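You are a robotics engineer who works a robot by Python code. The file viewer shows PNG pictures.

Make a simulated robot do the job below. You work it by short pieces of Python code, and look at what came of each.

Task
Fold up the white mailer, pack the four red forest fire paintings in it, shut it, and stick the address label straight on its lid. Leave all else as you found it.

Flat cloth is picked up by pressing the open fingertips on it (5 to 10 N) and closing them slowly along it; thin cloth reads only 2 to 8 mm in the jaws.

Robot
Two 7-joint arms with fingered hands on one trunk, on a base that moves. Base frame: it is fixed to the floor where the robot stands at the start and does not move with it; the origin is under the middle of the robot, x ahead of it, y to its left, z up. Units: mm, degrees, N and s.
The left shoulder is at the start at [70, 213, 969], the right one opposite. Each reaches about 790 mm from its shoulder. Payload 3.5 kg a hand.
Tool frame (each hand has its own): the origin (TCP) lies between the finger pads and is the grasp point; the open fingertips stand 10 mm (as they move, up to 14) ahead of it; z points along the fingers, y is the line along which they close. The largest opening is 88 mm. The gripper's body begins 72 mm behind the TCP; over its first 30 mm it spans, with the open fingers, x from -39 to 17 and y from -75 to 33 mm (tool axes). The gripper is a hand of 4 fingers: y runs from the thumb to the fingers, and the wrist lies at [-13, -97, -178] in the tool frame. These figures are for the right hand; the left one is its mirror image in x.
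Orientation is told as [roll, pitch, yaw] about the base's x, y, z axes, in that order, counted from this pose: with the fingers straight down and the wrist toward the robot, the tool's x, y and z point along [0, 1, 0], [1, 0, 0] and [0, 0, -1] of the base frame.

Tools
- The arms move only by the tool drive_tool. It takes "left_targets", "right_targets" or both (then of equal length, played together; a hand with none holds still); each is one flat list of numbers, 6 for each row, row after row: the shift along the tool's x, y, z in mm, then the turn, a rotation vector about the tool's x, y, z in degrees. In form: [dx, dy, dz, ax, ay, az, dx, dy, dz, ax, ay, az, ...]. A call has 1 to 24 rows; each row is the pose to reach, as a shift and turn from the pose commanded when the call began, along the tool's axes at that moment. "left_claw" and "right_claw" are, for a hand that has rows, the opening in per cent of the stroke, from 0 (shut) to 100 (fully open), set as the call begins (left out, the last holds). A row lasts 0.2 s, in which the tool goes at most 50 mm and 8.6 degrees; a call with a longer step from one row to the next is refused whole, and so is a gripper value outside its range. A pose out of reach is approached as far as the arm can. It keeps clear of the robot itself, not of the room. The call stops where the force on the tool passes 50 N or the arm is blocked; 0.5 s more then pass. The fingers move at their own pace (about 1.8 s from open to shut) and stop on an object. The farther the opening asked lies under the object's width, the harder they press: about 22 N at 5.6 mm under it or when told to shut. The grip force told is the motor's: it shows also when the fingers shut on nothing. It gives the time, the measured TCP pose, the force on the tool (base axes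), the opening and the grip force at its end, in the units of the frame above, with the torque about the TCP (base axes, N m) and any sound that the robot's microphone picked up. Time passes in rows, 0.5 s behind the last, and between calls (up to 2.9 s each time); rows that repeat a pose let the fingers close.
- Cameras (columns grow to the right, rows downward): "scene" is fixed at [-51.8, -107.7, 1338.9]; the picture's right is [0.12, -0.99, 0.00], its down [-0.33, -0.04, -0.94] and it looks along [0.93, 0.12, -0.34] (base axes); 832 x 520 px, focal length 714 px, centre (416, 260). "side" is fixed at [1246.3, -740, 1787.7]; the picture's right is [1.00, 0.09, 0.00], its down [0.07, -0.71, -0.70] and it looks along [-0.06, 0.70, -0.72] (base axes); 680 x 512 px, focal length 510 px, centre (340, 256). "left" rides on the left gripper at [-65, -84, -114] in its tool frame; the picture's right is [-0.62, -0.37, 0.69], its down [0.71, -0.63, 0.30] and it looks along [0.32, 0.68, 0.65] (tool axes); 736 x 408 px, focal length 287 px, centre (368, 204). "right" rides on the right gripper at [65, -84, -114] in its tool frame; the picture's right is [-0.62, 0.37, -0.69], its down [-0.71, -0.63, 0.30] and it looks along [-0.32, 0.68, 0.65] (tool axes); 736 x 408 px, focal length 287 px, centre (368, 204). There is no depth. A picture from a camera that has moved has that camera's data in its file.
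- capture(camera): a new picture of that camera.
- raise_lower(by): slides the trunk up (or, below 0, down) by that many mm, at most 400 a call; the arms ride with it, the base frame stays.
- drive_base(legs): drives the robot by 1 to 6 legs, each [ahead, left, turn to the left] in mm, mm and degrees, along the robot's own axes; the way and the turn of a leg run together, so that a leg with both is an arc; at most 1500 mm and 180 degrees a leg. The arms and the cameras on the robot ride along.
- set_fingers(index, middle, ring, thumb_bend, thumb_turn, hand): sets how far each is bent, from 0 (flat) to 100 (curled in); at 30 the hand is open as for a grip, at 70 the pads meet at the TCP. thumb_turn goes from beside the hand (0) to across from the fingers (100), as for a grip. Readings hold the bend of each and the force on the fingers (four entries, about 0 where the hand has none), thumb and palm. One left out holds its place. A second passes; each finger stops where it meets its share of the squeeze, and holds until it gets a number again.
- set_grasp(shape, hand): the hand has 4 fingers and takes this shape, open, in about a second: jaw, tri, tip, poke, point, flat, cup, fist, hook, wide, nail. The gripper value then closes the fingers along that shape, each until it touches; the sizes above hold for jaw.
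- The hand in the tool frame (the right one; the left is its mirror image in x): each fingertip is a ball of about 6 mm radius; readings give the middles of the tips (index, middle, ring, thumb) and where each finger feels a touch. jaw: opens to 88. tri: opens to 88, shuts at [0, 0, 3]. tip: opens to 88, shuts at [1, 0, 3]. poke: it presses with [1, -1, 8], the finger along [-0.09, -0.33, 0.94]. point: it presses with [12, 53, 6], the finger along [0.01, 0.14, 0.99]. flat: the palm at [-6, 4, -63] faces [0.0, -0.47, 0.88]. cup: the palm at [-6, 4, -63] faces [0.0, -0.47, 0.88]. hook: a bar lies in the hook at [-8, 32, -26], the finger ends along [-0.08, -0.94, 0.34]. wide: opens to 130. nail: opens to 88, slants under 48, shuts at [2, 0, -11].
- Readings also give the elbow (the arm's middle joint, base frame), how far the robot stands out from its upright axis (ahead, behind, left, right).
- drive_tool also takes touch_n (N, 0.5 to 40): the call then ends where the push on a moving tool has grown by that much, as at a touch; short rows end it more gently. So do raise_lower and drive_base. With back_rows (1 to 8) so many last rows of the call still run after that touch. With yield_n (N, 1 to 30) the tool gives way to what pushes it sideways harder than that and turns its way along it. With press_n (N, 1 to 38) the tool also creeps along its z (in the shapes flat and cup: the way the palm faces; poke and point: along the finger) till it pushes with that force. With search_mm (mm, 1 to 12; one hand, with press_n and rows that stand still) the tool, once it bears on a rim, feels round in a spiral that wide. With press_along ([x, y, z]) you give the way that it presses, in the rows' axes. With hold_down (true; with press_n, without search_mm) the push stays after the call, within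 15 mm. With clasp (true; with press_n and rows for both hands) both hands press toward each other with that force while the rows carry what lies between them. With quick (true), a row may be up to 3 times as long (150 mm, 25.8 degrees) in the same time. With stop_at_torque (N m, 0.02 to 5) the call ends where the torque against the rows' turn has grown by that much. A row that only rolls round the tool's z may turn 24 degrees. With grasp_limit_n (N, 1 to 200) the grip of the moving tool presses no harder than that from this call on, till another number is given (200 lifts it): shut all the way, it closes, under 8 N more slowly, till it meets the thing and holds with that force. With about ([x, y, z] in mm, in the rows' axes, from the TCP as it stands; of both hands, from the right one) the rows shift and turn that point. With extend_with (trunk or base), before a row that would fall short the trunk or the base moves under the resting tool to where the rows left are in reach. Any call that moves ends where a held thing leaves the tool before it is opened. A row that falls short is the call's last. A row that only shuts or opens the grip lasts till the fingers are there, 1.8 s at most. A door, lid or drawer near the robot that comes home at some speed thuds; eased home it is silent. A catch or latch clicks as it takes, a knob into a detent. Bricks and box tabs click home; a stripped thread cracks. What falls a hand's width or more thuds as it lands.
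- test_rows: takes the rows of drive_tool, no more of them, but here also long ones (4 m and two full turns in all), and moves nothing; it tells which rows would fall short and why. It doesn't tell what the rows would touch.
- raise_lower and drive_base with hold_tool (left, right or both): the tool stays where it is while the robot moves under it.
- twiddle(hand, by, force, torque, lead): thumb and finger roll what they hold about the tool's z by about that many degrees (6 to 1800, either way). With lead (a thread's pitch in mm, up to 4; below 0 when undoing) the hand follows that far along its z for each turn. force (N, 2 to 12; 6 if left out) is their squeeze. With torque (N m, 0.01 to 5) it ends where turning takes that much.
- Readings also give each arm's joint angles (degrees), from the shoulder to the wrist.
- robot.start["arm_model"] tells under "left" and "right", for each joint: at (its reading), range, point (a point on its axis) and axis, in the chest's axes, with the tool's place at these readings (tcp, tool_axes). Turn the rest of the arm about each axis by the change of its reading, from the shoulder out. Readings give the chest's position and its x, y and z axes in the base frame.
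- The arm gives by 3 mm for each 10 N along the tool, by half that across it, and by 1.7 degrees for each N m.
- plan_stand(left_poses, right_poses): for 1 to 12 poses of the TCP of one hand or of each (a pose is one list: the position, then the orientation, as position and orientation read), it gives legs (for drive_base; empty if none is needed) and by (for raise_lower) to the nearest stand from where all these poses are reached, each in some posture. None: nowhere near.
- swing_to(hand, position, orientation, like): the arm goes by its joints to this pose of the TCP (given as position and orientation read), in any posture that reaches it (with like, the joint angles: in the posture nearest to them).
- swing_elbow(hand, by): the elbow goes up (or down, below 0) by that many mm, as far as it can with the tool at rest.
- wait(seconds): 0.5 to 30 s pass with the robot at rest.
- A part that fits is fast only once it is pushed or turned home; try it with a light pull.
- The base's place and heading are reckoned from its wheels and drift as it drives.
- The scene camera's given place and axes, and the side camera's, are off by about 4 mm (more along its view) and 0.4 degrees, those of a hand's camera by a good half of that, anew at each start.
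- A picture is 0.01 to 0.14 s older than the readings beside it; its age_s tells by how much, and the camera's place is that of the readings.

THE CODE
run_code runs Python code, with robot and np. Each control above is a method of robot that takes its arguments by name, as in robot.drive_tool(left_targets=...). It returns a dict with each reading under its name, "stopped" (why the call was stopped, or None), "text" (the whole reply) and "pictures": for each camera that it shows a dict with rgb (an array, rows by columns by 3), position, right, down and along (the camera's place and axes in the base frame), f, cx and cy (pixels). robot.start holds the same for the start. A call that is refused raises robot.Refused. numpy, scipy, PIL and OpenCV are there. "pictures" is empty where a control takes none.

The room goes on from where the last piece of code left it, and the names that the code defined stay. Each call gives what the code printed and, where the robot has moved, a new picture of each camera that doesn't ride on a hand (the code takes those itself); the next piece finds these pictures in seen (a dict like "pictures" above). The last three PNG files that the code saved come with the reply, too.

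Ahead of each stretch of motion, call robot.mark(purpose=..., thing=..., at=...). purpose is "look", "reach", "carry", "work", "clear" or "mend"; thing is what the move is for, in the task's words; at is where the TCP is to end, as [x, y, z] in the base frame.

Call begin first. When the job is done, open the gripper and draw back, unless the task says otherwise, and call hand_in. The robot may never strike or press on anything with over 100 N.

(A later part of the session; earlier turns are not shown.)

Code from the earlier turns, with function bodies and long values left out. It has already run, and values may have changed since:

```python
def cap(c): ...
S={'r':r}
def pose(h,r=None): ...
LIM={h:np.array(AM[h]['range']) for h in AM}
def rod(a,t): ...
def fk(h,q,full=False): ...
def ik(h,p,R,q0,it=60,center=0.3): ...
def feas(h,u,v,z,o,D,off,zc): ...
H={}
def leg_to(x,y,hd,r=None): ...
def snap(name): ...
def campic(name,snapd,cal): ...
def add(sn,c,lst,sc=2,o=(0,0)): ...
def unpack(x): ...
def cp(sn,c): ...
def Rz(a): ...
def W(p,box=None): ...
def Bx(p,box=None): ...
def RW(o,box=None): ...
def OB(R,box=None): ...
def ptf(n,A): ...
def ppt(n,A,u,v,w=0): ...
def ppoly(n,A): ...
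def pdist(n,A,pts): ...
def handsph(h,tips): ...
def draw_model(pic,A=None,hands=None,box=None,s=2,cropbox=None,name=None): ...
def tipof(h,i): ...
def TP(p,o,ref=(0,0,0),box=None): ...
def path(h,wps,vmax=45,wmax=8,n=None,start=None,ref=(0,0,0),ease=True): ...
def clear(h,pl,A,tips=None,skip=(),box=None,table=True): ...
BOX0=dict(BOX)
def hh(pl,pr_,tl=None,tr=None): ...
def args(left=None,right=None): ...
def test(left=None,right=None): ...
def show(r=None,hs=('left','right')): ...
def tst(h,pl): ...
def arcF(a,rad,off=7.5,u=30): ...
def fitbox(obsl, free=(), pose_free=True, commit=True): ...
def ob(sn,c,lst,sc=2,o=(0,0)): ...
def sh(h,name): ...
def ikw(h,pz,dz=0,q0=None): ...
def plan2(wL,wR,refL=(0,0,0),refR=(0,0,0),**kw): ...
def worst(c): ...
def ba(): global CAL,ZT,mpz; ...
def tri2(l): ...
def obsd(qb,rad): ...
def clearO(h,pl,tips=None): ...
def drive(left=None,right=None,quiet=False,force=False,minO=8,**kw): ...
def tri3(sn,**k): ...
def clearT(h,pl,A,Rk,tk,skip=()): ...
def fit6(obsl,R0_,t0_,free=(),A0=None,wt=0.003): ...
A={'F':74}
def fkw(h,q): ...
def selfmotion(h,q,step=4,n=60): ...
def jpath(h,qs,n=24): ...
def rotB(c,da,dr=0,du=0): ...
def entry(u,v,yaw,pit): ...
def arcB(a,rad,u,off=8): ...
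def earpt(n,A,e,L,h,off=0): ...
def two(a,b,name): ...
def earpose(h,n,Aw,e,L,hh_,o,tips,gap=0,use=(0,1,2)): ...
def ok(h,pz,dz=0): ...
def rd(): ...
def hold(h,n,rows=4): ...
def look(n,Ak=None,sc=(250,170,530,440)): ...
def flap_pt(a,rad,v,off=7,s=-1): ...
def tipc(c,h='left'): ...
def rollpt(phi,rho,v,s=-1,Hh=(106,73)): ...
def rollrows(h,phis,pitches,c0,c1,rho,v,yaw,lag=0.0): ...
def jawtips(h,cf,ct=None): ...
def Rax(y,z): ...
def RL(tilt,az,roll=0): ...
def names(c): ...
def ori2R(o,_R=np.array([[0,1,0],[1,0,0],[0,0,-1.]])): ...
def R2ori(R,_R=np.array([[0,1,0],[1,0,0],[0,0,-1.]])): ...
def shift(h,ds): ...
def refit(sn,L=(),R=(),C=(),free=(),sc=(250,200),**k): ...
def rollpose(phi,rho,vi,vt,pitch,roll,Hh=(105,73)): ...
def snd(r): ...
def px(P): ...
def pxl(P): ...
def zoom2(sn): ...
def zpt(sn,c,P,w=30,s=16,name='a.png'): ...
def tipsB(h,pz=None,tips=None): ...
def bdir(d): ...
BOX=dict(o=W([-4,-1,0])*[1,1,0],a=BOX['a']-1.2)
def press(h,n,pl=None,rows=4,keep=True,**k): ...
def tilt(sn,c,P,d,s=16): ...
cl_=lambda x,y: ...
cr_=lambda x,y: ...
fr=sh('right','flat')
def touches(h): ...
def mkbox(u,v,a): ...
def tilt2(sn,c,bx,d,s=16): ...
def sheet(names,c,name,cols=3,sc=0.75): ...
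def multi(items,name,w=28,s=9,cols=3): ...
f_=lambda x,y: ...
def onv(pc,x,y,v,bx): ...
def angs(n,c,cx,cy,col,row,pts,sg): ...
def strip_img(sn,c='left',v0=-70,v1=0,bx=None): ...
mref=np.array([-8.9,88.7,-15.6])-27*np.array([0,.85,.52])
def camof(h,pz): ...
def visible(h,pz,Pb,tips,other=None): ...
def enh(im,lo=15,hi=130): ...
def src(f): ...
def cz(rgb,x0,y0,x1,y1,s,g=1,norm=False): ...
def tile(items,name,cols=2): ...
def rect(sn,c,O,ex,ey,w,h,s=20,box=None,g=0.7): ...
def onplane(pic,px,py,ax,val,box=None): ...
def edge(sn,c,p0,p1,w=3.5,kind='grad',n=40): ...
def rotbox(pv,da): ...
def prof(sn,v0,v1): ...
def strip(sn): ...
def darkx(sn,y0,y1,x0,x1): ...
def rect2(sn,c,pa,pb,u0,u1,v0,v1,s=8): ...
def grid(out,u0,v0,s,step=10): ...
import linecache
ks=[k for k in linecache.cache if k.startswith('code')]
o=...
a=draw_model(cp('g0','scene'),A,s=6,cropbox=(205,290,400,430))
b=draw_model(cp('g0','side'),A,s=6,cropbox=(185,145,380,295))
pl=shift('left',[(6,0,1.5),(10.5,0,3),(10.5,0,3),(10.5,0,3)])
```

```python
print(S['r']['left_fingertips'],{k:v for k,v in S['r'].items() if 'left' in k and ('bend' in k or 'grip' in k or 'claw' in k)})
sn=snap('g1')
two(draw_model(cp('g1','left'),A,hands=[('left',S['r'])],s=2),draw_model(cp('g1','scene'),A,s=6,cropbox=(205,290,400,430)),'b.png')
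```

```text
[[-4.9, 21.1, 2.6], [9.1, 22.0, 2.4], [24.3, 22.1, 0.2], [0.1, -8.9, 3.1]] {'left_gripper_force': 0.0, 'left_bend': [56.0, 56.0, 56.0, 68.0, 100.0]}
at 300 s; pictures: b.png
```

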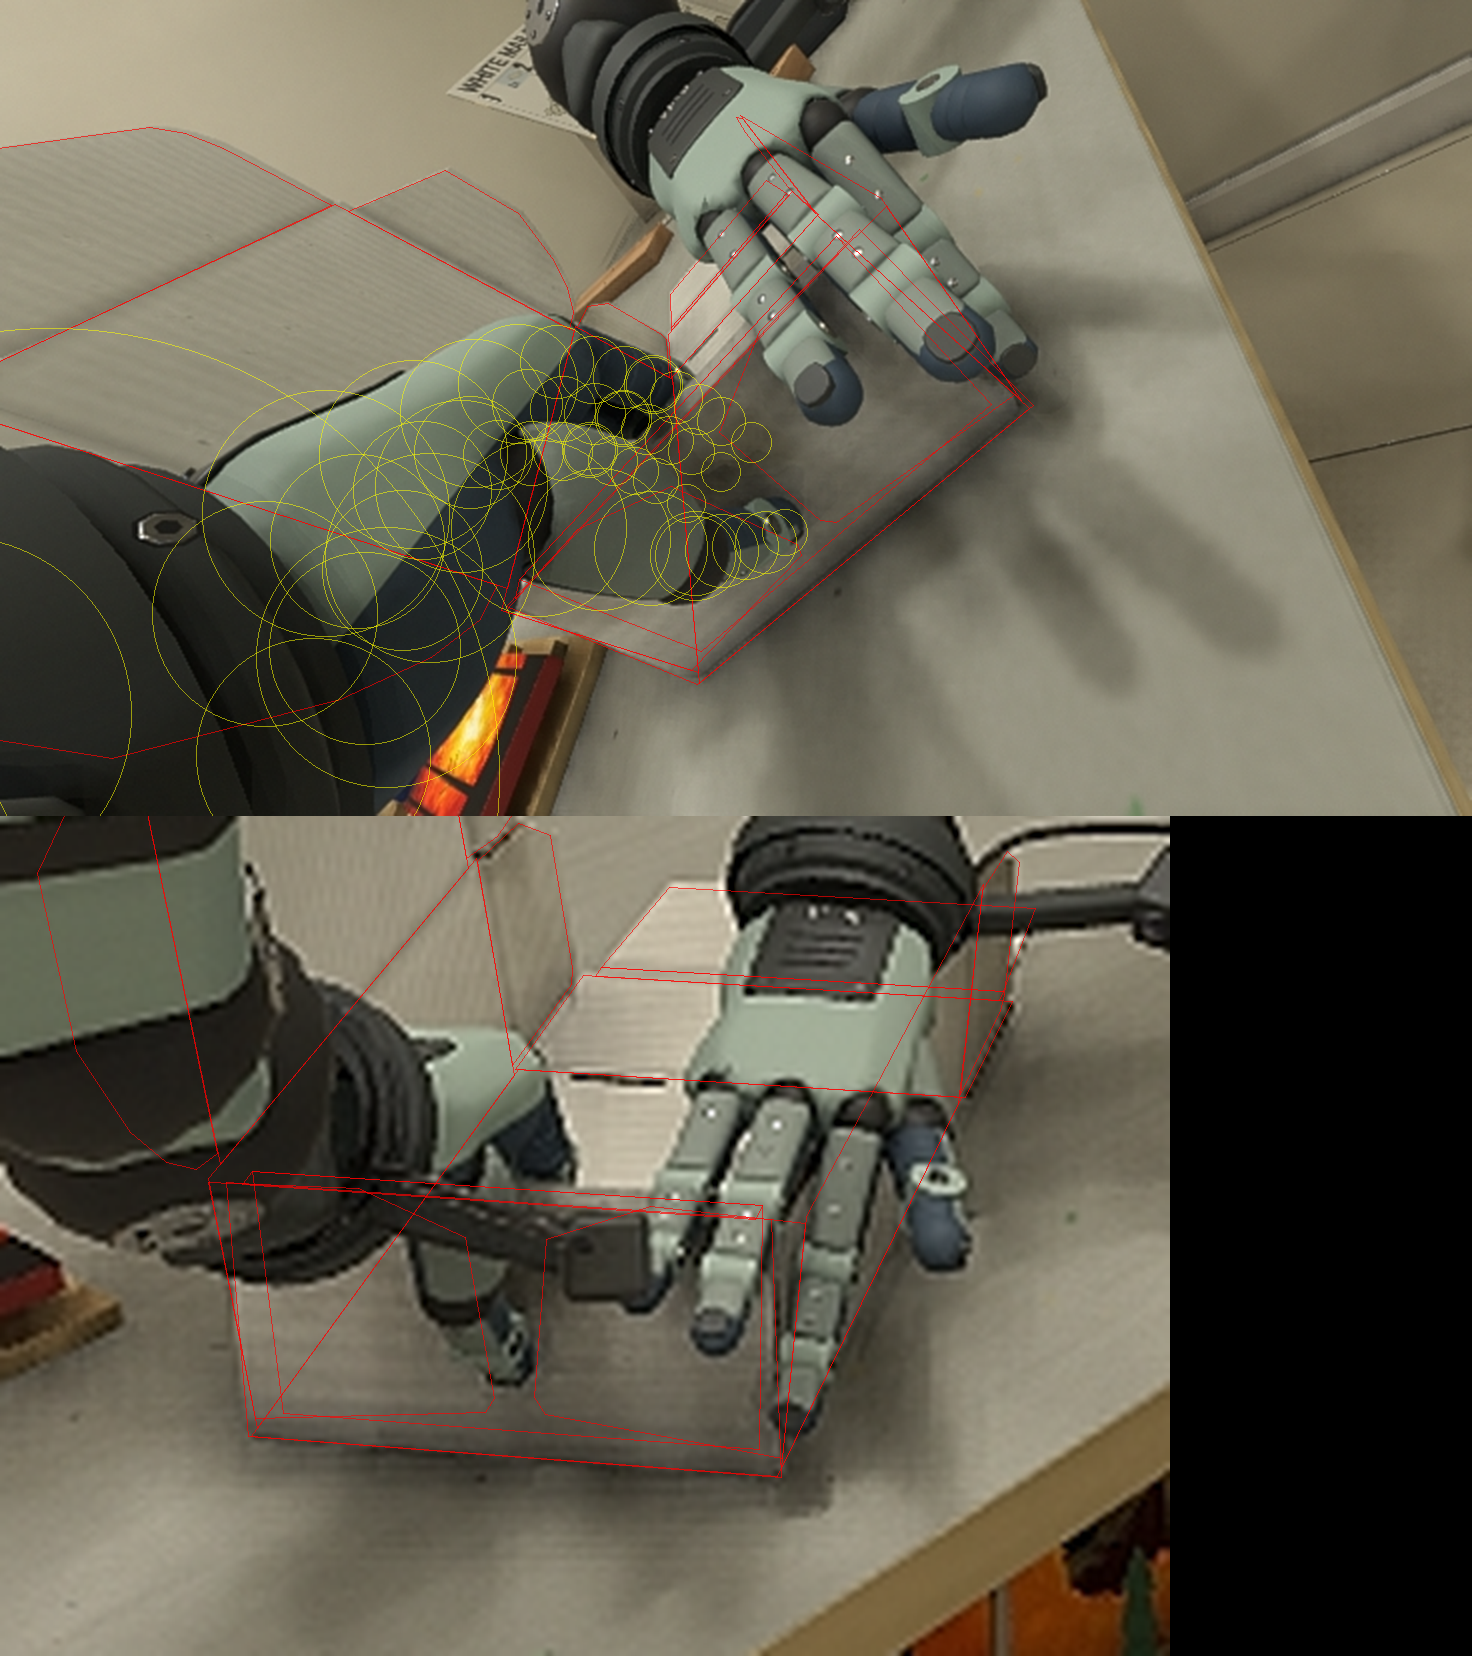

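```python
pl=shift('left',[(3,0,0)]*5)
pr_=shift('right',[(0,0,0),(0,0,6),(0,-1,20),(2,-4,40),(8,-8,58)])
print(hh(pl,pr_))
robot.mark(purpose='clear',thing='left wall of the white mailer',at=pr_[-1][0].tolist())
r=drive(left=pl,right=pr_)
print(r['left_fingertips'],r['right_fingertips'],r['right_bend'])
```

```text
[(27, 'idx', 'ring'), (28, 'idx', 'ring'), (28, 'th', 'ringT'), (33, 'th', 'ringT'), (40, 'palm', 'ringT')]
t 301.6 stopped stopped in row 5 (right hand): the held thing left the tool; the commanded pose is now the measured one {}
left tcp [-104.5   -2.6   34.3] ori [ -3.2 -18.  -88.6] F [-0.   0.2 -0.1] w 13.3 ff [11.2, 3.8, 1.3, 0.1, 16.1, 0.1] 
   idx [-88.6  -7.8  36.5] th [-104.8   -3.2   34.5] q [  80   44   40   93  -18  -12 -108]
right tcp [-69.1 -72.9  23. ] ori [ -1.1 -20.8  91.3] F [-0.6 -0.2  0.8] w 40.3 ff [0.1, 0.0, 1.2, 0.0, 0.0, 0.0] 
   idx [-111.   -76.3   35.1] th [ -98.7 -108.1   77. ] q [  78    3   28   68  -29  -35 -105]
{'left_touch': [[-5.4, 13.4, 2.0], [9.0, 12.8, 0.6], [22.4, 14.0, -2.3], [0.0, 2.5, 1.6]], 'right_touch': [None, None, [-25.3, 44.9, -36.6], None], "left joints allow a turn about the tool's z of": [140.0, -90.0], "right joints allow a turn about the tool's z of": [190.0, -90.0], 'stops so far': 1, 'stopped in row 5 (right hand)': 'the held thing left the tool; the commanded pose is now the measured one'}
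[[-5.4, 15.7, 3.1], [8.9, 17.1, 2.1], [23.0, 18.2, -0.6], [-0.6, -0.2, -0.3]] [[2.6, 43.5, 3.5], [-9.1, 88.8, -16.5], [-26.6, 77.4, -14.6], [33.8, 47.6, -40.4]] [35.0, 0.0, 4.0, 34.0, 5.0]
at 302 s; pictures: scene, side
```

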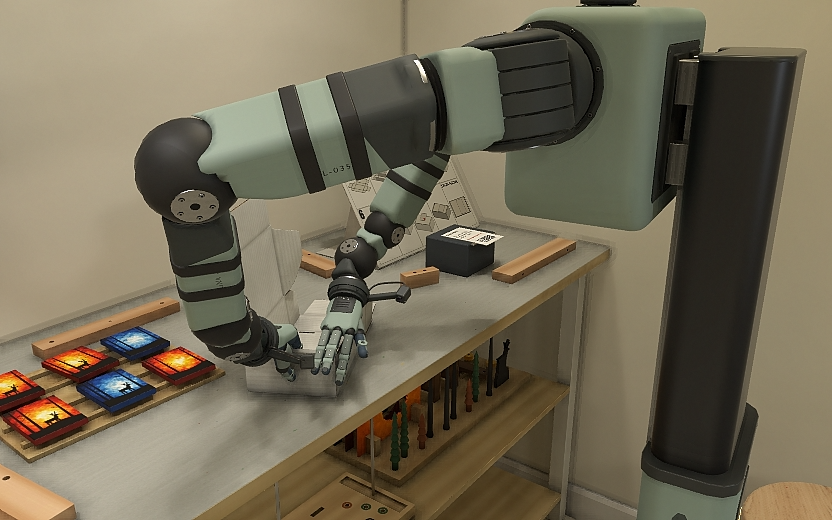

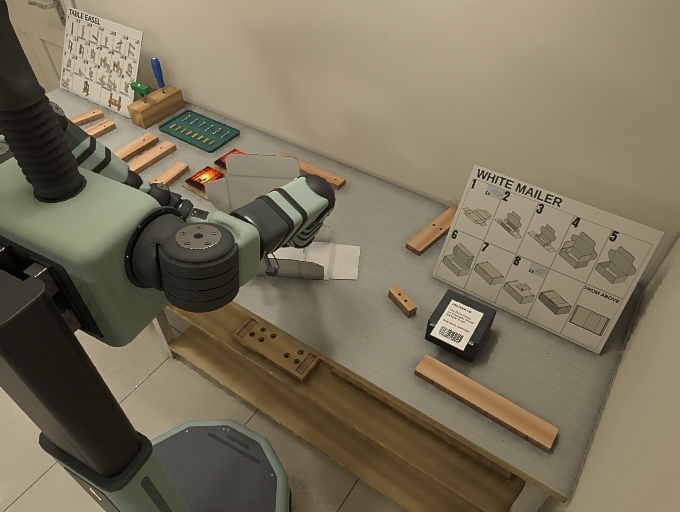

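```python
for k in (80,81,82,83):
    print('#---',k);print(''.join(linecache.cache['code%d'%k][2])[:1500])
snap('g2')
a=draw_model(cp('g2','scene'),A,s=6,cropbox=(205,290,400,430));b=draw_model(cp('g2','side'),A,s=6,cropbox=(185,145,380,295))
two(a,b,'a.png')
two(draw_model(cp('g2','left'),A,s=2),draw_model(cp('g2','right'),A,s=2),'b.png')
```

```text
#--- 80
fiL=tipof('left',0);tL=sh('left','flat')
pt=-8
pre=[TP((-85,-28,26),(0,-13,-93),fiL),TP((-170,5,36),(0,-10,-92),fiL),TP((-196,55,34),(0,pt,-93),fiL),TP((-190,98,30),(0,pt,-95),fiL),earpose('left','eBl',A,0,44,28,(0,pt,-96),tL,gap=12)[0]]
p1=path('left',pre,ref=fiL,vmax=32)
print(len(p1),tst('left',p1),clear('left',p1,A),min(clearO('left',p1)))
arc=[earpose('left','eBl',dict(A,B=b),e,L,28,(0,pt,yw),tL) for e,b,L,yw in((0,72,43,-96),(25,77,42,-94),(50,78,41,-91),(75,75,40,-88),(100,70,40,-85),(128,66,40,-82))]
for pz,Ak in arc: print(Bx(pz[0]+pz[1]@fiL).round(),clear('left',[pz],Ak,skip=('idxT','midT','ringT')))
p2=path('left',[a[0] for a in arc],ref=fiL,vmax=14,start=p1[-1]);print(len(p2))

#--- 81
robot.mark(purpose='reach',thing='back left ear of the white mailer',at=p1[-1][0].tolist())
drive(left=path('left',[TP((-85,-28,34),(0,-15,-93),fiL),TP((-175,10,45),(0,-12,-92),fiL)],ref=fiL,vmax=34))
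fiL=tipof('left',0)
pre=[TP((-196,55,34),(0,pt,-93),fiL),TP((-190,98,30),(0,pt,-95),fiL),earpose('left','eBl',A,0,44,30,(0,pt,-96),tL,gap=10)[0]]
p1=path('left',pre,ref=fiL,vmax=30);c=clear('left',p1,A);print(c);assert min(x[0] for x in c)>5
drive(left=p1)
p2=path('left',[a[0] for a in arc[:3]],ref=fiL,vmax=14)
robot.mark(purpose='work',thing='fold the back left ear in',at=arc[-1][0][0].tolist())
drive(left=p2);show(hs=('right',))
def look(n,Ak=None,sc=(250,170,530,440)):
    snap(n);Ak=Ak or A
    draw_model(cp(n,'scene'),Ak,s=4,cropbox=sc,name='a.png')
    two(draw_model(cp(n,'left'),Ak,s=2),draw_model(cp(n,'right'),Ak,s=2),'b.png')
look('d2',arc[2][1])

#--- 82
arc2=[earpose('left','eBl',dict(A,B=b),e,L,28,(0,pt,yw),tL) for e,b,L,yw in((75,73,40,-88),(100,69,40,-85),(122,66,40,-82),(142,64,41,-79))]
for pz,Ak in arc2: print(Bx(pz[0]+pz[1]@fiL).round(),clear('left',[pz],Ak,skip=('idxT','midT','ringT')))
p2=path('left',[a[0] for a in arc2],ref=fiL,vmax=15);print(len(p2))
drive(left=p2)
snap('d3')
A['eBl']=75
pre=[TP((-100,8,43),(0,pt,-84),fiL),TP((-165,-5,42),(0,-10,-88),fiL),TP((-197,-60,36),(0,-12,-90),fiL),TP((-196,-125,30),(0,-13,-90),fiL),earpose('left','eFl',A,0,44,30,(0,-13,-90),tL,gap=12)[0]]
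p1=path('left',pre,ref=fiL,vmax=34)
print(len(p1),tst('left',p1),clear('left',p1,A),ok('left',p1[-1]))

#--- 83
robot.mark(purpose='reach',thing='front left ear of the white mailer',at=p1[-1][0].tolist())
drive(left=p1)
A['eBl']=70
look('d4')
at 302 s; pictures: a.png, b.png
```

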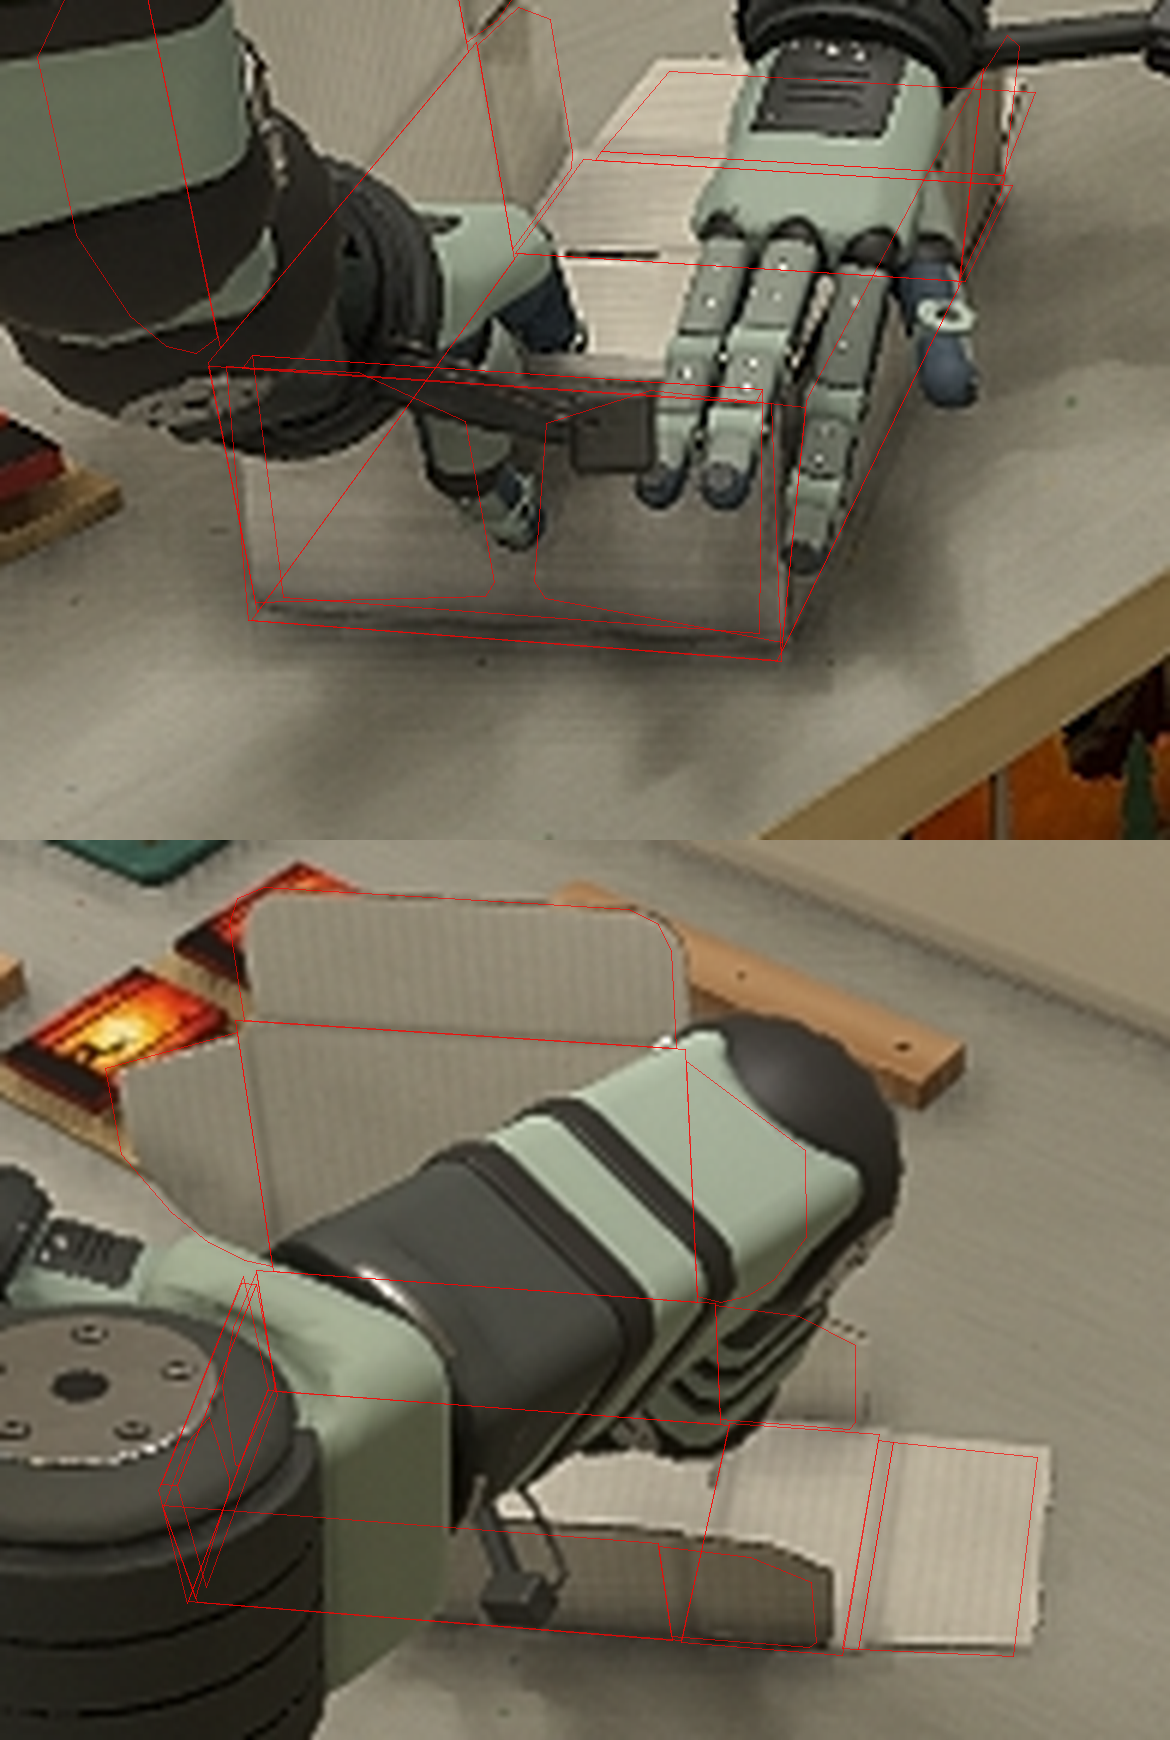

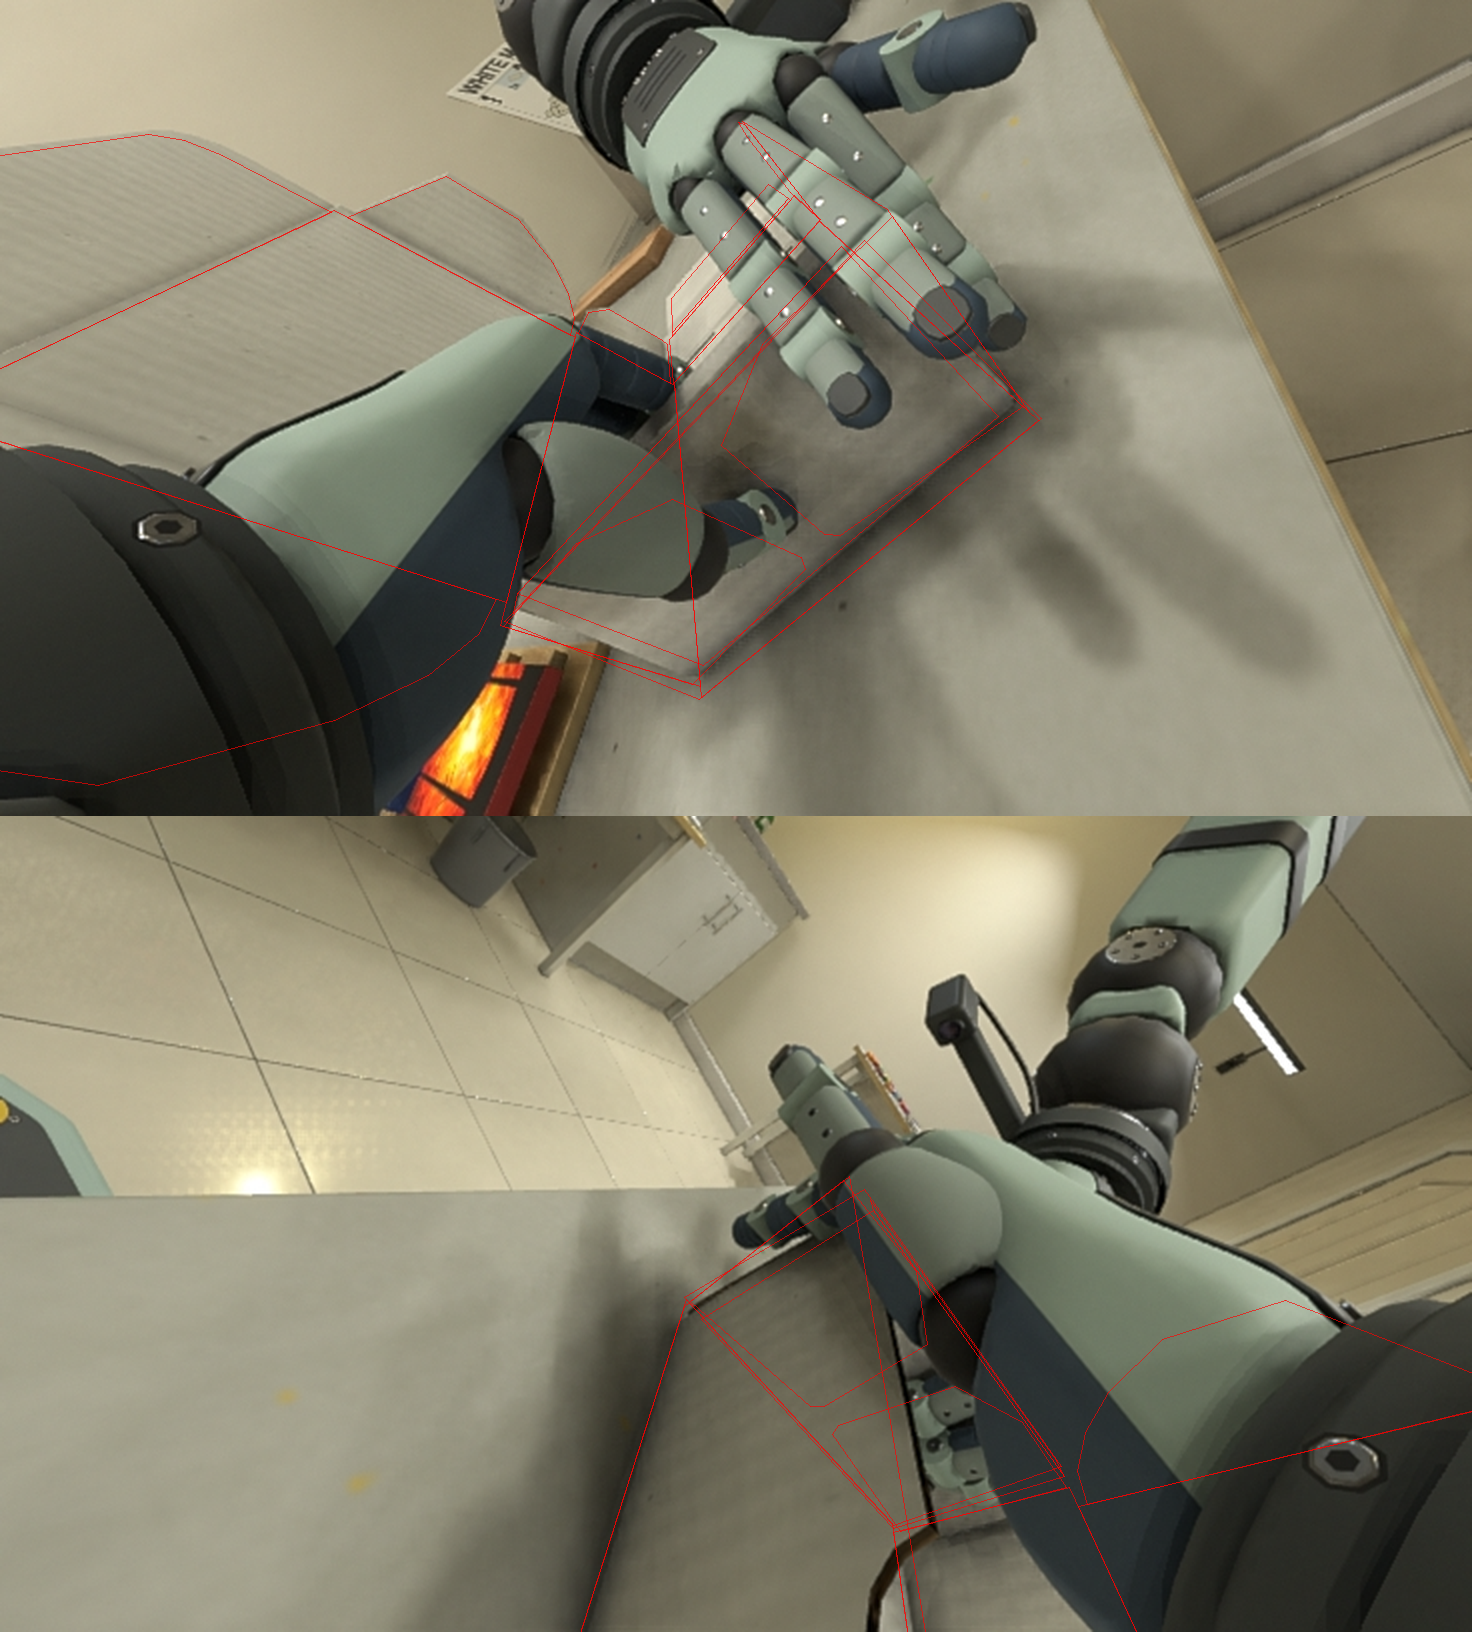

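```python
o=ob('g2','side',[('ir',252.3,61,1049,607),('ir',252.3,-61,1032,803),('eFr',168,-118,832,730),('eFr',168,-74,833,801)],6,(185,145))
o+=ob('g2','scene',[('ir',252.3,61,657,60)],6,(205,290))
fitbox(o)
print(tipsB('left'))
fm=np.array(fr[1]);fi=np.array(fr[0])
Aw=dict(A,F=86,B=86)
arcF=[earpose('right','eFr',Aw,e,L,26,(0,p_,yw),fr) for e,L,yw,p_ in((0,44,72,-13),(25,42,76,-12),(50,40,82,-11),(75,39,88,-10),(100,42,93,-9),(124,47,97,-8))]
for pz,Ak in arcF: print(Bx(pz[0]+pz[1]@fm).round(),clear('right',[pz],Ak,tips=fr,skip=('idxT','midT','ringT')),ok('right',pz))
print()
arcB_=[earpose('right','eBr',dict(Aw,eFr=68),e,L,27,(0,-8,yw),fr) for e,L,yw in((0,43,96),(25,42,94),(50,41,91),(75,40,88),(100,40,85),(124,42,82))]
for pz,Ak in arcB_: print(Bx(pz[0]+pz[1]@fm).round(),clear('right',[pz],Ak,tips=fr,skip=('idxT','midT','ringT')),ok('right',pz))
```

```text
box in BOX0 [-153.5   55.7    0. ] 25.42 {} res [ 0.1  0.1 -0.   0.6 -0.2  0.7  0.3 -1.1 -0.2  0.2]
[[ -94.8   -7.4   36.5]
 [ -93.6    6.9   37.1]
 [ -93.3   21.1   39.2]
 [-111.    -2.5   34.5]]
[136. -92.  24.] [(2, 'ring', 'eFr')] ([72, 30, 20, 49, -45, -49, -98], 0, 39)
[135. -74.  25.] [(6, 'ring', 'eFr')] ([68, 27, 27, 38, -42, -58, -98], 0, 36)
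[130. -57.  27.] [(8, 'ring', 'eFr')] ([65, 22, 38, 27, -25, -71, -112], 0, 25)
[120. -39.  28.] [(9, 'mid', 'eFr')] ([59, 10, 44, 4, 0, -86, -133], 8, 2)
[104. -25.  29.] [(10, 'mid', 'eFr')] ([64, 10, 42, 18, 0, -83, -133], 53, 16)
[ 79. -17.  28.] [(8, 'idx', 'eFr')] ([51, -6, 39, 2, 0, -99, -134], 199, 0)

[138.  93.  23.] [(1, 'idx', 'eBr')] ([72, 9, 44, 42, 0, -88, -131], 298, 27)
[137.  75.  25.] [(4, 'idx', 'eBr')] ([63, 1, 44, 7, 0, -97, -131], 191, 5)
[131.  57.  26.] [(7, 'idx', 'eBr')] ([96, 33, 40, 88, 24, -42, -156], 224, 16)
[121.  38.  29.] [(9, 'mid', 'eBr')] ([83, 24, 42, 59, 0, -57, -128], 116, 44)
[104.  26.  30.] [(10, 'mid', 'eBr')] ([58, 2, 45, 10, 0, -89, -126], 148, 8)
[82. 19. 29.] [(-6, 'thT', 'eFr')] ([61, 5, 45, 6, 0, -77, -124], 13, 4)
at 302 s; pictures: none, as the robot has not moved
```

```python
keep=dict(BOX)
pL0=pose('left');relL=(Bx(pL0[0]),Rz(BOX['a']).T@pL0[1])
def okm(h,pz):
    best=None
    for q0 in ([80,30,30,70,-20,-40,-100],[100,30,10,90,0,0,-60],[90,45,30,90,-20,-20,-110],[70,20,30,40,-30,-60,-100]):
        q,e,m=ikw(h,pz,0,q0=q0)
        if best is None or (e,-m)<(best[1],-best[2]):best=(q.tolist(),e,m)
    return best
jl_=sh('left','jaw')
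for (u,v,a) in((-150,-20,0),(-165,-22,5),(-180,-20,0),(-150,-10,-8)):
    BOX.update(mkbox(u,v,a));print('box',u,v,a)
    T={'Lpinch':('left',(W(relL[0]),Rz(BOX['a'])@relL[1])),
     'eF0':('right',earpose('right','eFr',Aw,0,44,26,(0,-13,75),fr)[0]),'eF124':('right',earpose('right','eFr',Aw,124,47,26,(0,-8,97),fr)[0]),
     'eB0':('right',earpose('right','eBr',Aw,0,43,27,(0,-8,96),fr,gap=10)[0]),'eB124':('right',earpose('right','eBr',Aw,124,42,27,(0,-8,82),fr)[0]),
     'under':('right',TP((230,-10,12),(0,-17,70),fm)),'f90':('right',TP((116,0,110),(0,-17,88),fm)),'press':('right',TP((102,-38,78),(0,-16,90),mref)),
     'hook':('left',TP((148,0,42),(-15,-18,-101),jl_[1])),'push':('left',TP((93,25,35),(0,-30,-90),jl_[1]))}
    for k,(h,pz) in T.items(): print('  ',k,okm(h,pz),clearO(h,[pz],tips=fr if h=='right' else jl_)[0])
BOX.update(keep)
```

```text
box -150 -20 0
   Lpinch ([87, 28, 15, 81, -39, -32, -103], 0, 45) (141, 'ring', 'rack')
   eF0 ([80, 39, 2, 106, -49, -2, -123], 0, 35) (171, 'ring0', 'disp')
   eF124 ([89, 21, 6, 87, -37, -20, -108], 0, 44) (135, 'ring0', 'block')
   eB0 ([71, 24, 24, 39, -38, -52, -95], 0, 37) (51, 'ring0', 'block')
   eB124 ([88, 27, 11, 91, -33, -10, -104], 0, 50) (139, 'ring0', 'block')
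   under ([71, 51, 17, 79, -48, -24, -110], 0, 36) (64, 'ring0', 'disp')
   f90 ([98, 36, 6, 97, -39, -24, -110], 0, 45) (149, 'ring0', 'disp')
   press ([91, 29, 7, 99, -41, -15, -113], 0, 43) (165, 'ring0', 'disp')
   hook ([74, 1, 38, 54, -16, -48, -92], 0, 24) (134, 'ring0', 'rack')
   push ([70, 15, 33, 66, -39, -27, -100], 0, 38) (115, 'ring0', 'rack')
box -165 -22 5
   Lpinch ([88, 32, 13, 86, -39, -27, -104], 0, 45) (146, 'ring', 'rack')
   eF0 ([82, 36, 2, 102, -47, -6, -120], 0, 37) (153, 'ring0', 'disp')
   eF124 ([88, 18, 8, 81, -36, -25, -107], 0, 41) (133, 'ring0', 'block')
   eB0 ([66, 19, 36, 28, -24, -64, -105], 0, 26) (67, 'cam', 'block')
   eB124 ([88, 23, 13, 87, -32, -14, -103], 0, 46) (136, 'ring0', 'block')
   under ([71, 46, 18, 73, -47, -28, -107], 0, 37) (40, 'ring0', 'disp')
   f90 ([97, 32, 8, 91, -39, -29, -107], 0, 45) (145, 'ring0', 'block')
   press ([90, 26, 8, 94, -40, -20, -111], 0, 44) (160, 'ring0', 'block')
   hook ([76, 5, 38, 59, -18, -44, -91], 0, 28) (128, 'ring0', 'rack')
   push ([71, 18, 32, 70, -40, -22, -101], 0, 41) (117, 'ring0', 'rack')
box -180 -20 0
   Lpinch ([87, 31, 14, 79, -40, -35, -103], 0, 44) (137, 'ring', 'rack')
   eF0 ([79, 36, 5, 108, -48, 3, -123], 0, 36) (190, 'ring0', 'disp')
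   eF124 ([88, 19, 10, 87, -33, -17, -107], 0, 42) (151, 'ring0', 'block')
   eB0 ([73, 21, 22, 43, -37, -48, -93], 0, 41) (72, 'ring0', 'block')
   eB124 ([88, 24, 15, 92, -30, -7, -103], 0, 47) (157, 'ring0', 'block')
   under ([73, 48, 15, 83, -47, -19, -111], 0, 37) (80, 'ring0', 'disp')
   f90 ([98, 32, 7, 99, -39, -20, -108], 0, 45) (163, 'ring0', 'block')
   press ([90, 25, 9, 99, -40, -11, -111], 0, 44) (182, 'ring0', 'block')
   hook ([76, 5, 36, 57, -19, -49, -93], 0, 28) (123, 'ring0', 'rack')
   push ([70, 18, 32, 66, -41, -30, -100], 0, 41) (109, 'ring0', 'rack')
box -150 -10 -8
   Lpinch ([83, 24, 18, 67, -40, -44, -99], 0, 44) (114, 'ring0', 'rack')
   eF0 ([74, 42, 7, 111, -51, 7, -127], 0, 33) (207, 'ring0', 'bar2')
   eF124 ([89, 24, 8, 93, -35, -11, -108], 0, 47) (152, 'ring0', 'block')
   eB0 ([78, 29, 17, 57, -38, -38, -96], 0, 46) (46, 'ring0', 'block')
   eB124 ([88, 28, 11, 98, -35, 0, -102], 0, 46) (155, 'ring0', 'block')
   under ([70, 55, 16, 89, -49, -14, -115], 0, 35) (97, 'ring0', 'bar2')
   f90 ([99, 38, 4, 105, -40, -14, -111], 0, 39) (158, 'ring0', 'disp')
   press ([90, 31, 7, 105, -42, -5, -113], 0, 39) (181, 'ring0', 'disp')
   hook ([72, -3, 36, 45, -18, -58, -93], 0, 20) (135, 'ring0', 'rack')
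   push ([68, 12, 35, 56, -39, -39, -98], 0, 35) (99, 'ring0', 'rack')
at 302 s; pictures: none, as the robot has not moved
```

```python
def ibox(b0,b1,t): return dict(o=b0['o']*(1-t)+b1['o']*t,a=b0['a']*(1-t)+b1['a']*t)
def tobox(pz,b=None): b=b or BOX;return (Bx(pz[0],b),Rz(b['a']).T@pz[1])
def frombox(q,b=None): b=b or BOX;return (W(q[0],b),Rz(b['a'])@q[1])
b0=dict(BOX);b1=mkbox(-175,-20,3)
N=14
ts=np.r_[0,0,0,(1-np.cos(np.linspace(0,np.pi,N-2)[1:]))/2]
bs=[ibox(b0,b1,t) for t in ts]
qL=tobox(pose('left'))
pl=[frombox((qL[0]+[0,0,-2*min(1,(k+1)/3)],qL[1]),b) for k,b in enumerate(bs)]
p0=pose('right');f0=Bx(p0[0]+p0[1]@fm);print(f0)
wp=[TP(f0+[4,-5,32],(0,-20,91),fm),TP(f0+[45,-25,42],(0,-18,88),fm),TP((10,-112,78),(0,-15,80),fm),TP((115,-112,36),(0,-13,73),fm),earpose('right','eFr',Aw,0,44,26,(0,-13,72),fr,gap=12)[0]]
q=path('right',wp,ref=fm,n=N)
cl=clear('right',q,A,tips=fr);print(cl)
pr_=[frombox(tobox(x),b) for x,b in zip(q,bs)]
print([round(np.linalg.norm(a[0]-b[0])) for a,b in zip([p0]+pr_,pr_)],[Bx(x[0]+x[1]@fm).round().tolist() for x in q[:4]])
print(min(hh(pl,pr_,tr=fr)));test(pl,pr_)
print([round(Bx(x[0]+x[1]@[-13,-97,-178],BOX0)[1]) for x in pr_],[round(Bx(x[0]+x[1]@[69,-93,-123],BOX0)[1]) for x in pr_])
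```

```text
[-153.9  -64.5   69.2]
[(14, 'th', 'F'), (33, 'th', 'F'), (35, 'ringT', 'tl'), (35, 'ringT', 'F'), (31, 'ringT', 'F'), (26, 'ringT', 'F'), (20, 'ringT', 'F'), (15, 'ringT', 'F'), (13, 'ringT', 'F'), (14, 'ringT', 'F'), (15, 'ringT', 'F'), (16, 'ringT', 'eFr'), (15, 'ringT', 'eFr'), (11, 'ringT', 'eFr')]
[18, 20, 28, 26, 23, 23, 23, 23, 23, 24, 25, 24, 22, 12] [[-153.0, -66.0, 87.0], [-147.0, -72.0, 104.0], [-124.0, -84.0, 110.0], [-99.0, -92.0, 111.0]]
(28, 'th', 'ringT')
every row is in reach
[34, 32, 25, 18, 7, -9, -30, -55, -81, -109, -134, -156, -169, -169] [-50, -51, -59, -66, -77, -93, -114, -139, -164, -190, -214, -233, -245, -244]
at 302 s; pictures: scene, side
```

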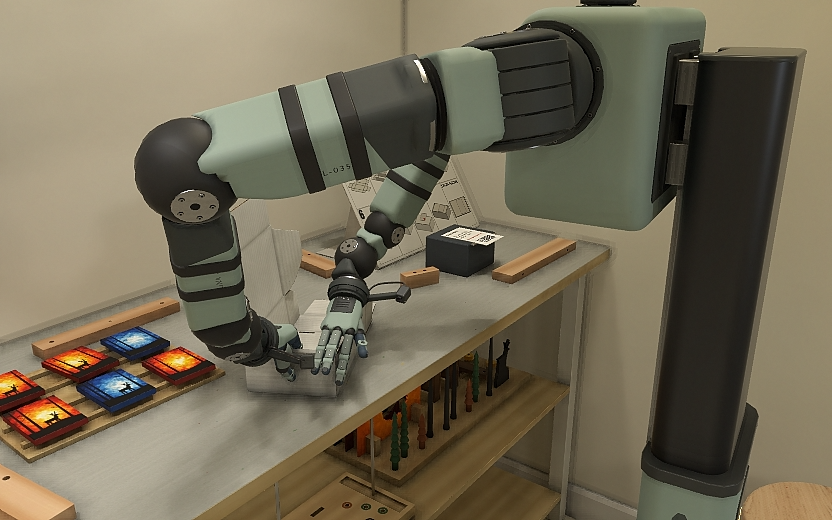

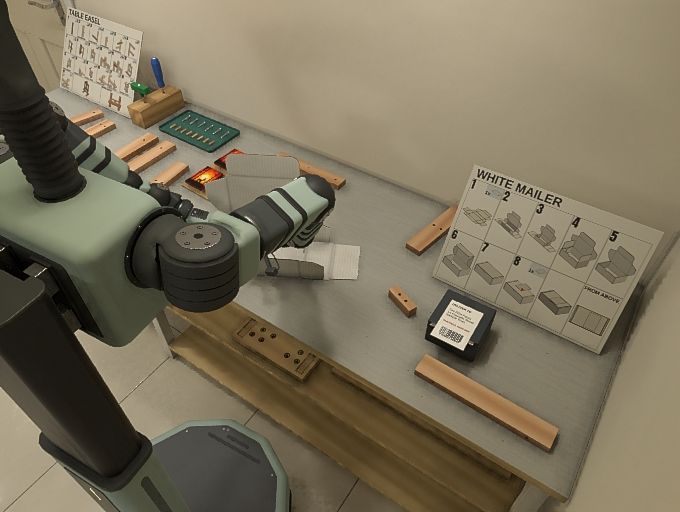

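```python
robot.mark(purpose='carry',thing='white mailer, square to the table for its right side',at=pl[-1][0].tolist())
r=drive(left=pl,right=pr_,right_claw=100)
if not r['stopped']: BOX.update(b1)
print(r['right_fingertips'],r['left_fingertips'])
def look2(n,Ak=None,sc=(230,230,470,470),sd=(180,160,390,330)):
    snap(n);Ak=Ak or A
    two(draw_model(cp(n,'scene'),Ak,s=5,cropbox=sc),draw_model(cp(n,'side'),Ak,s=5,cropbox=sd),'a.png')
    two(draw_model(cp(n,'left'),Ak,s=2),draw_model(cp(n,'right'),Ak,s=2),'b.png')
look2('g3')
```

```text
t 305.6 stopped None {}
left tcp [-154.2  -16.3   33.8] ori [  -3.2  -18.1 -112.1] F [ 0.4 -0.5  1.8] w 12.7 ff [12.3, 4.8, 1.0, 0.1, 17.3, 0.0] 
   idx [-139.9  -26.3   36.6] th [-154.6  -17.4   33.4] q [  84   41   32   85  -17  -35 -117]
right tcp [  92.5 -268.4  -14.3] ori [  0.4 -12.9  49.6] F [ 0.1  0.7 -1. ] w 80.5 ff [0.0, 0.0, 0.0, 0.0, 0.0, 0.1] 
   idx [  29.2 -227.4   24.1] th [  42.3 -269.7   35.9] q [  79   40    7  108  -44    0 -125]
{'left_touch': [[-4.5, 14.5, 1.8], [8.6, 12.5, 0.5], [22.5, 11.4, -1.9], [0.3, 2.9, 2.3]], "left joints allow a turn about the tool's z of": [120.0, -340.0], "right joints allow a turn about the tool's z of": [90.0, -110.0], 'stops so far': 1}
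[[9.9, 81.4, -20.7], [-9.1, 88.8, -16.5], [-26.6, 80.4, -16.9], [33.8, 47.6, -40.4]] [[-3.7, 17.1, 2.8], [9.1, 16.0, 2.1], [22.1, 15.9, -1.3], [-1.1, -0.1, 0.4]]
at 306 s; pictures: scene, side, b.png
```

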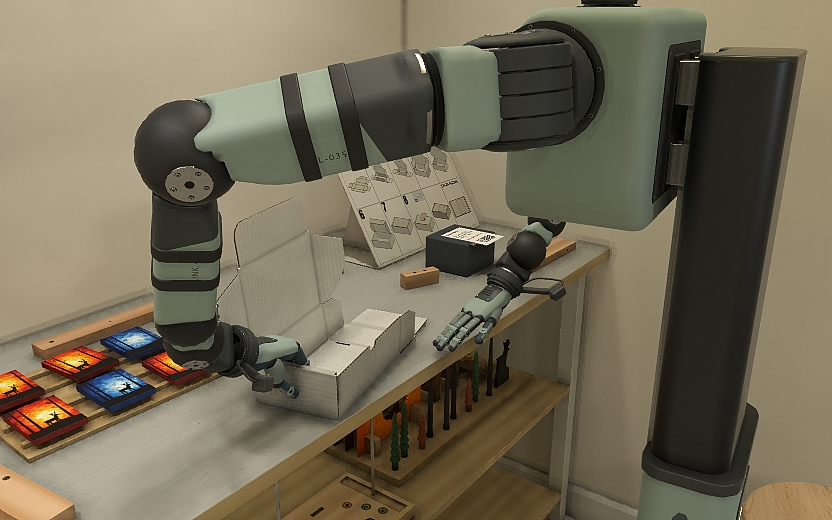

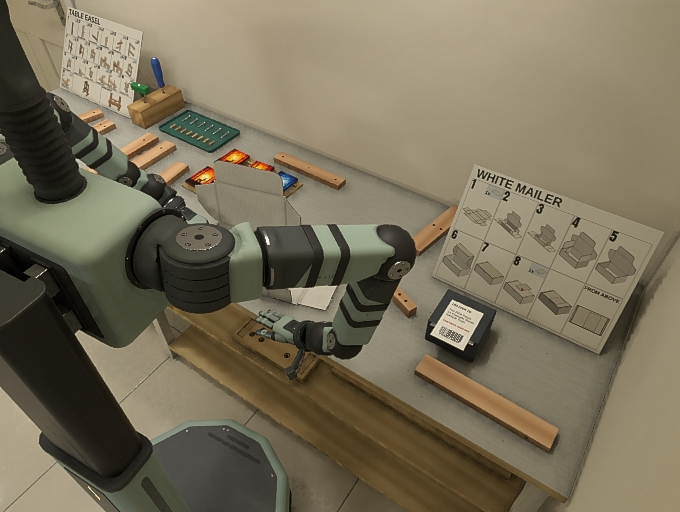

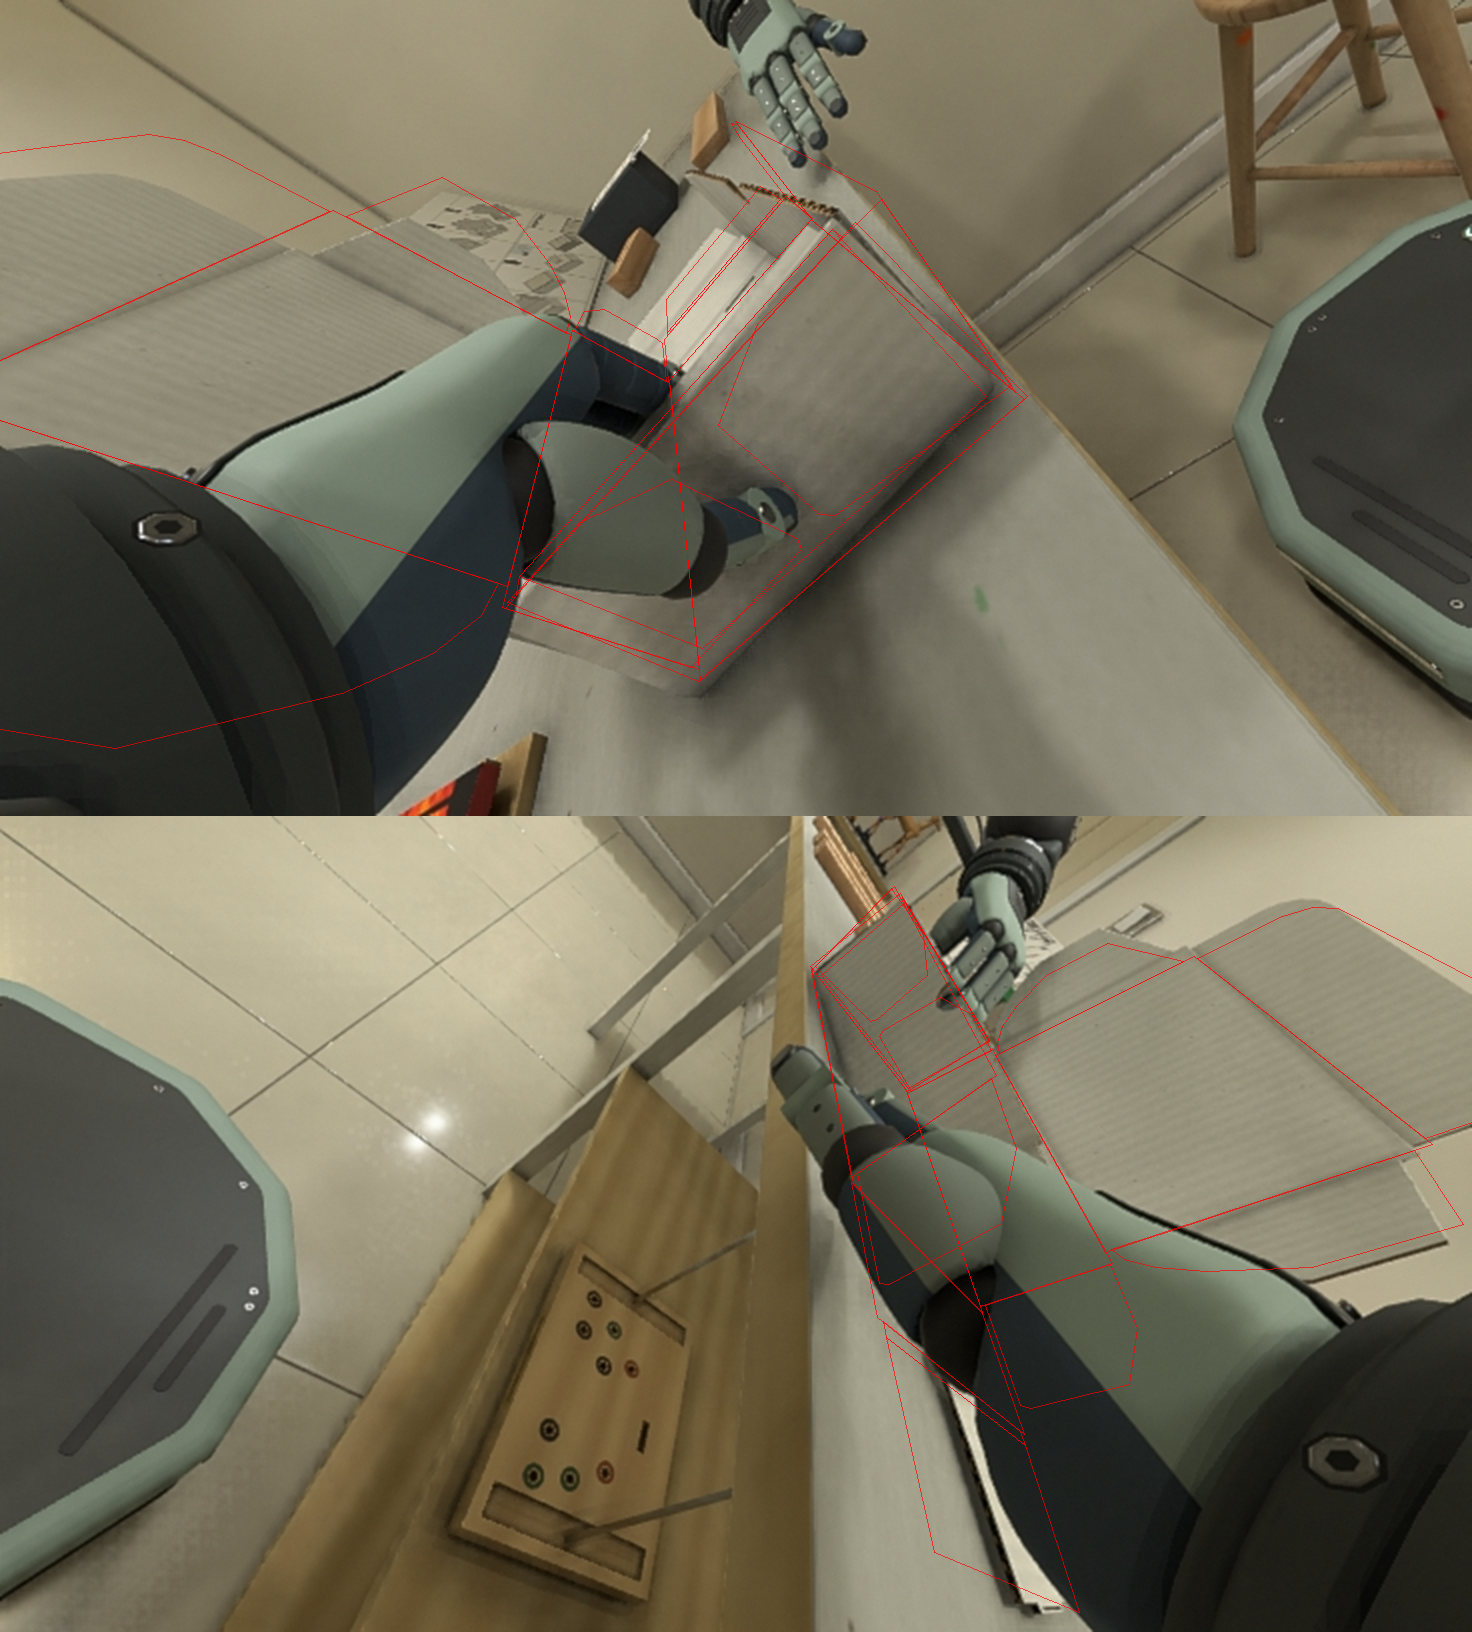

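```python
def raw2(n,sc=(200,190,440,430),sd=(180,150,400,330),s=5):
    two(draw_model(cp(n,'scene'),None,s=s,cropbox=sc),draw_model(cp(n,'side'),None,s=s,cropbox=sd),'a.png')
raw2('g3')
```

```text
at 306 s; pictures: none, as the robot has not moved
```

View /tmp/a.png

```text
The path /tmp/a.png does not exist. Please provide a valid path.
```

```python
import os;print(os.getcwd())
two(draw_model(cp('g3','scene'),None,s=5,cropbox=(200,190,440,430)),draw_model(cp('g3','side'),None,s=5,cropbox=(180,150,400,330)),'c.png')
```

```text
/workdir/runs/start0
at 306 s; pictures: none, as the robot has not moved
```

```python
def raw2(n,Ak=None,sc=(200,190,440,430),sd=(180,150,400,330),s=5):
    draw_model(cp(n,'scene'),Ak,s=s,cropbox=sc,name='a.png');draw_model(cp(n,'side'),Ak,s=s,cropbox=sd,name='c.png')
raw2('g3')
```

```text
at 306 s; pictures: a.png, c.png
```

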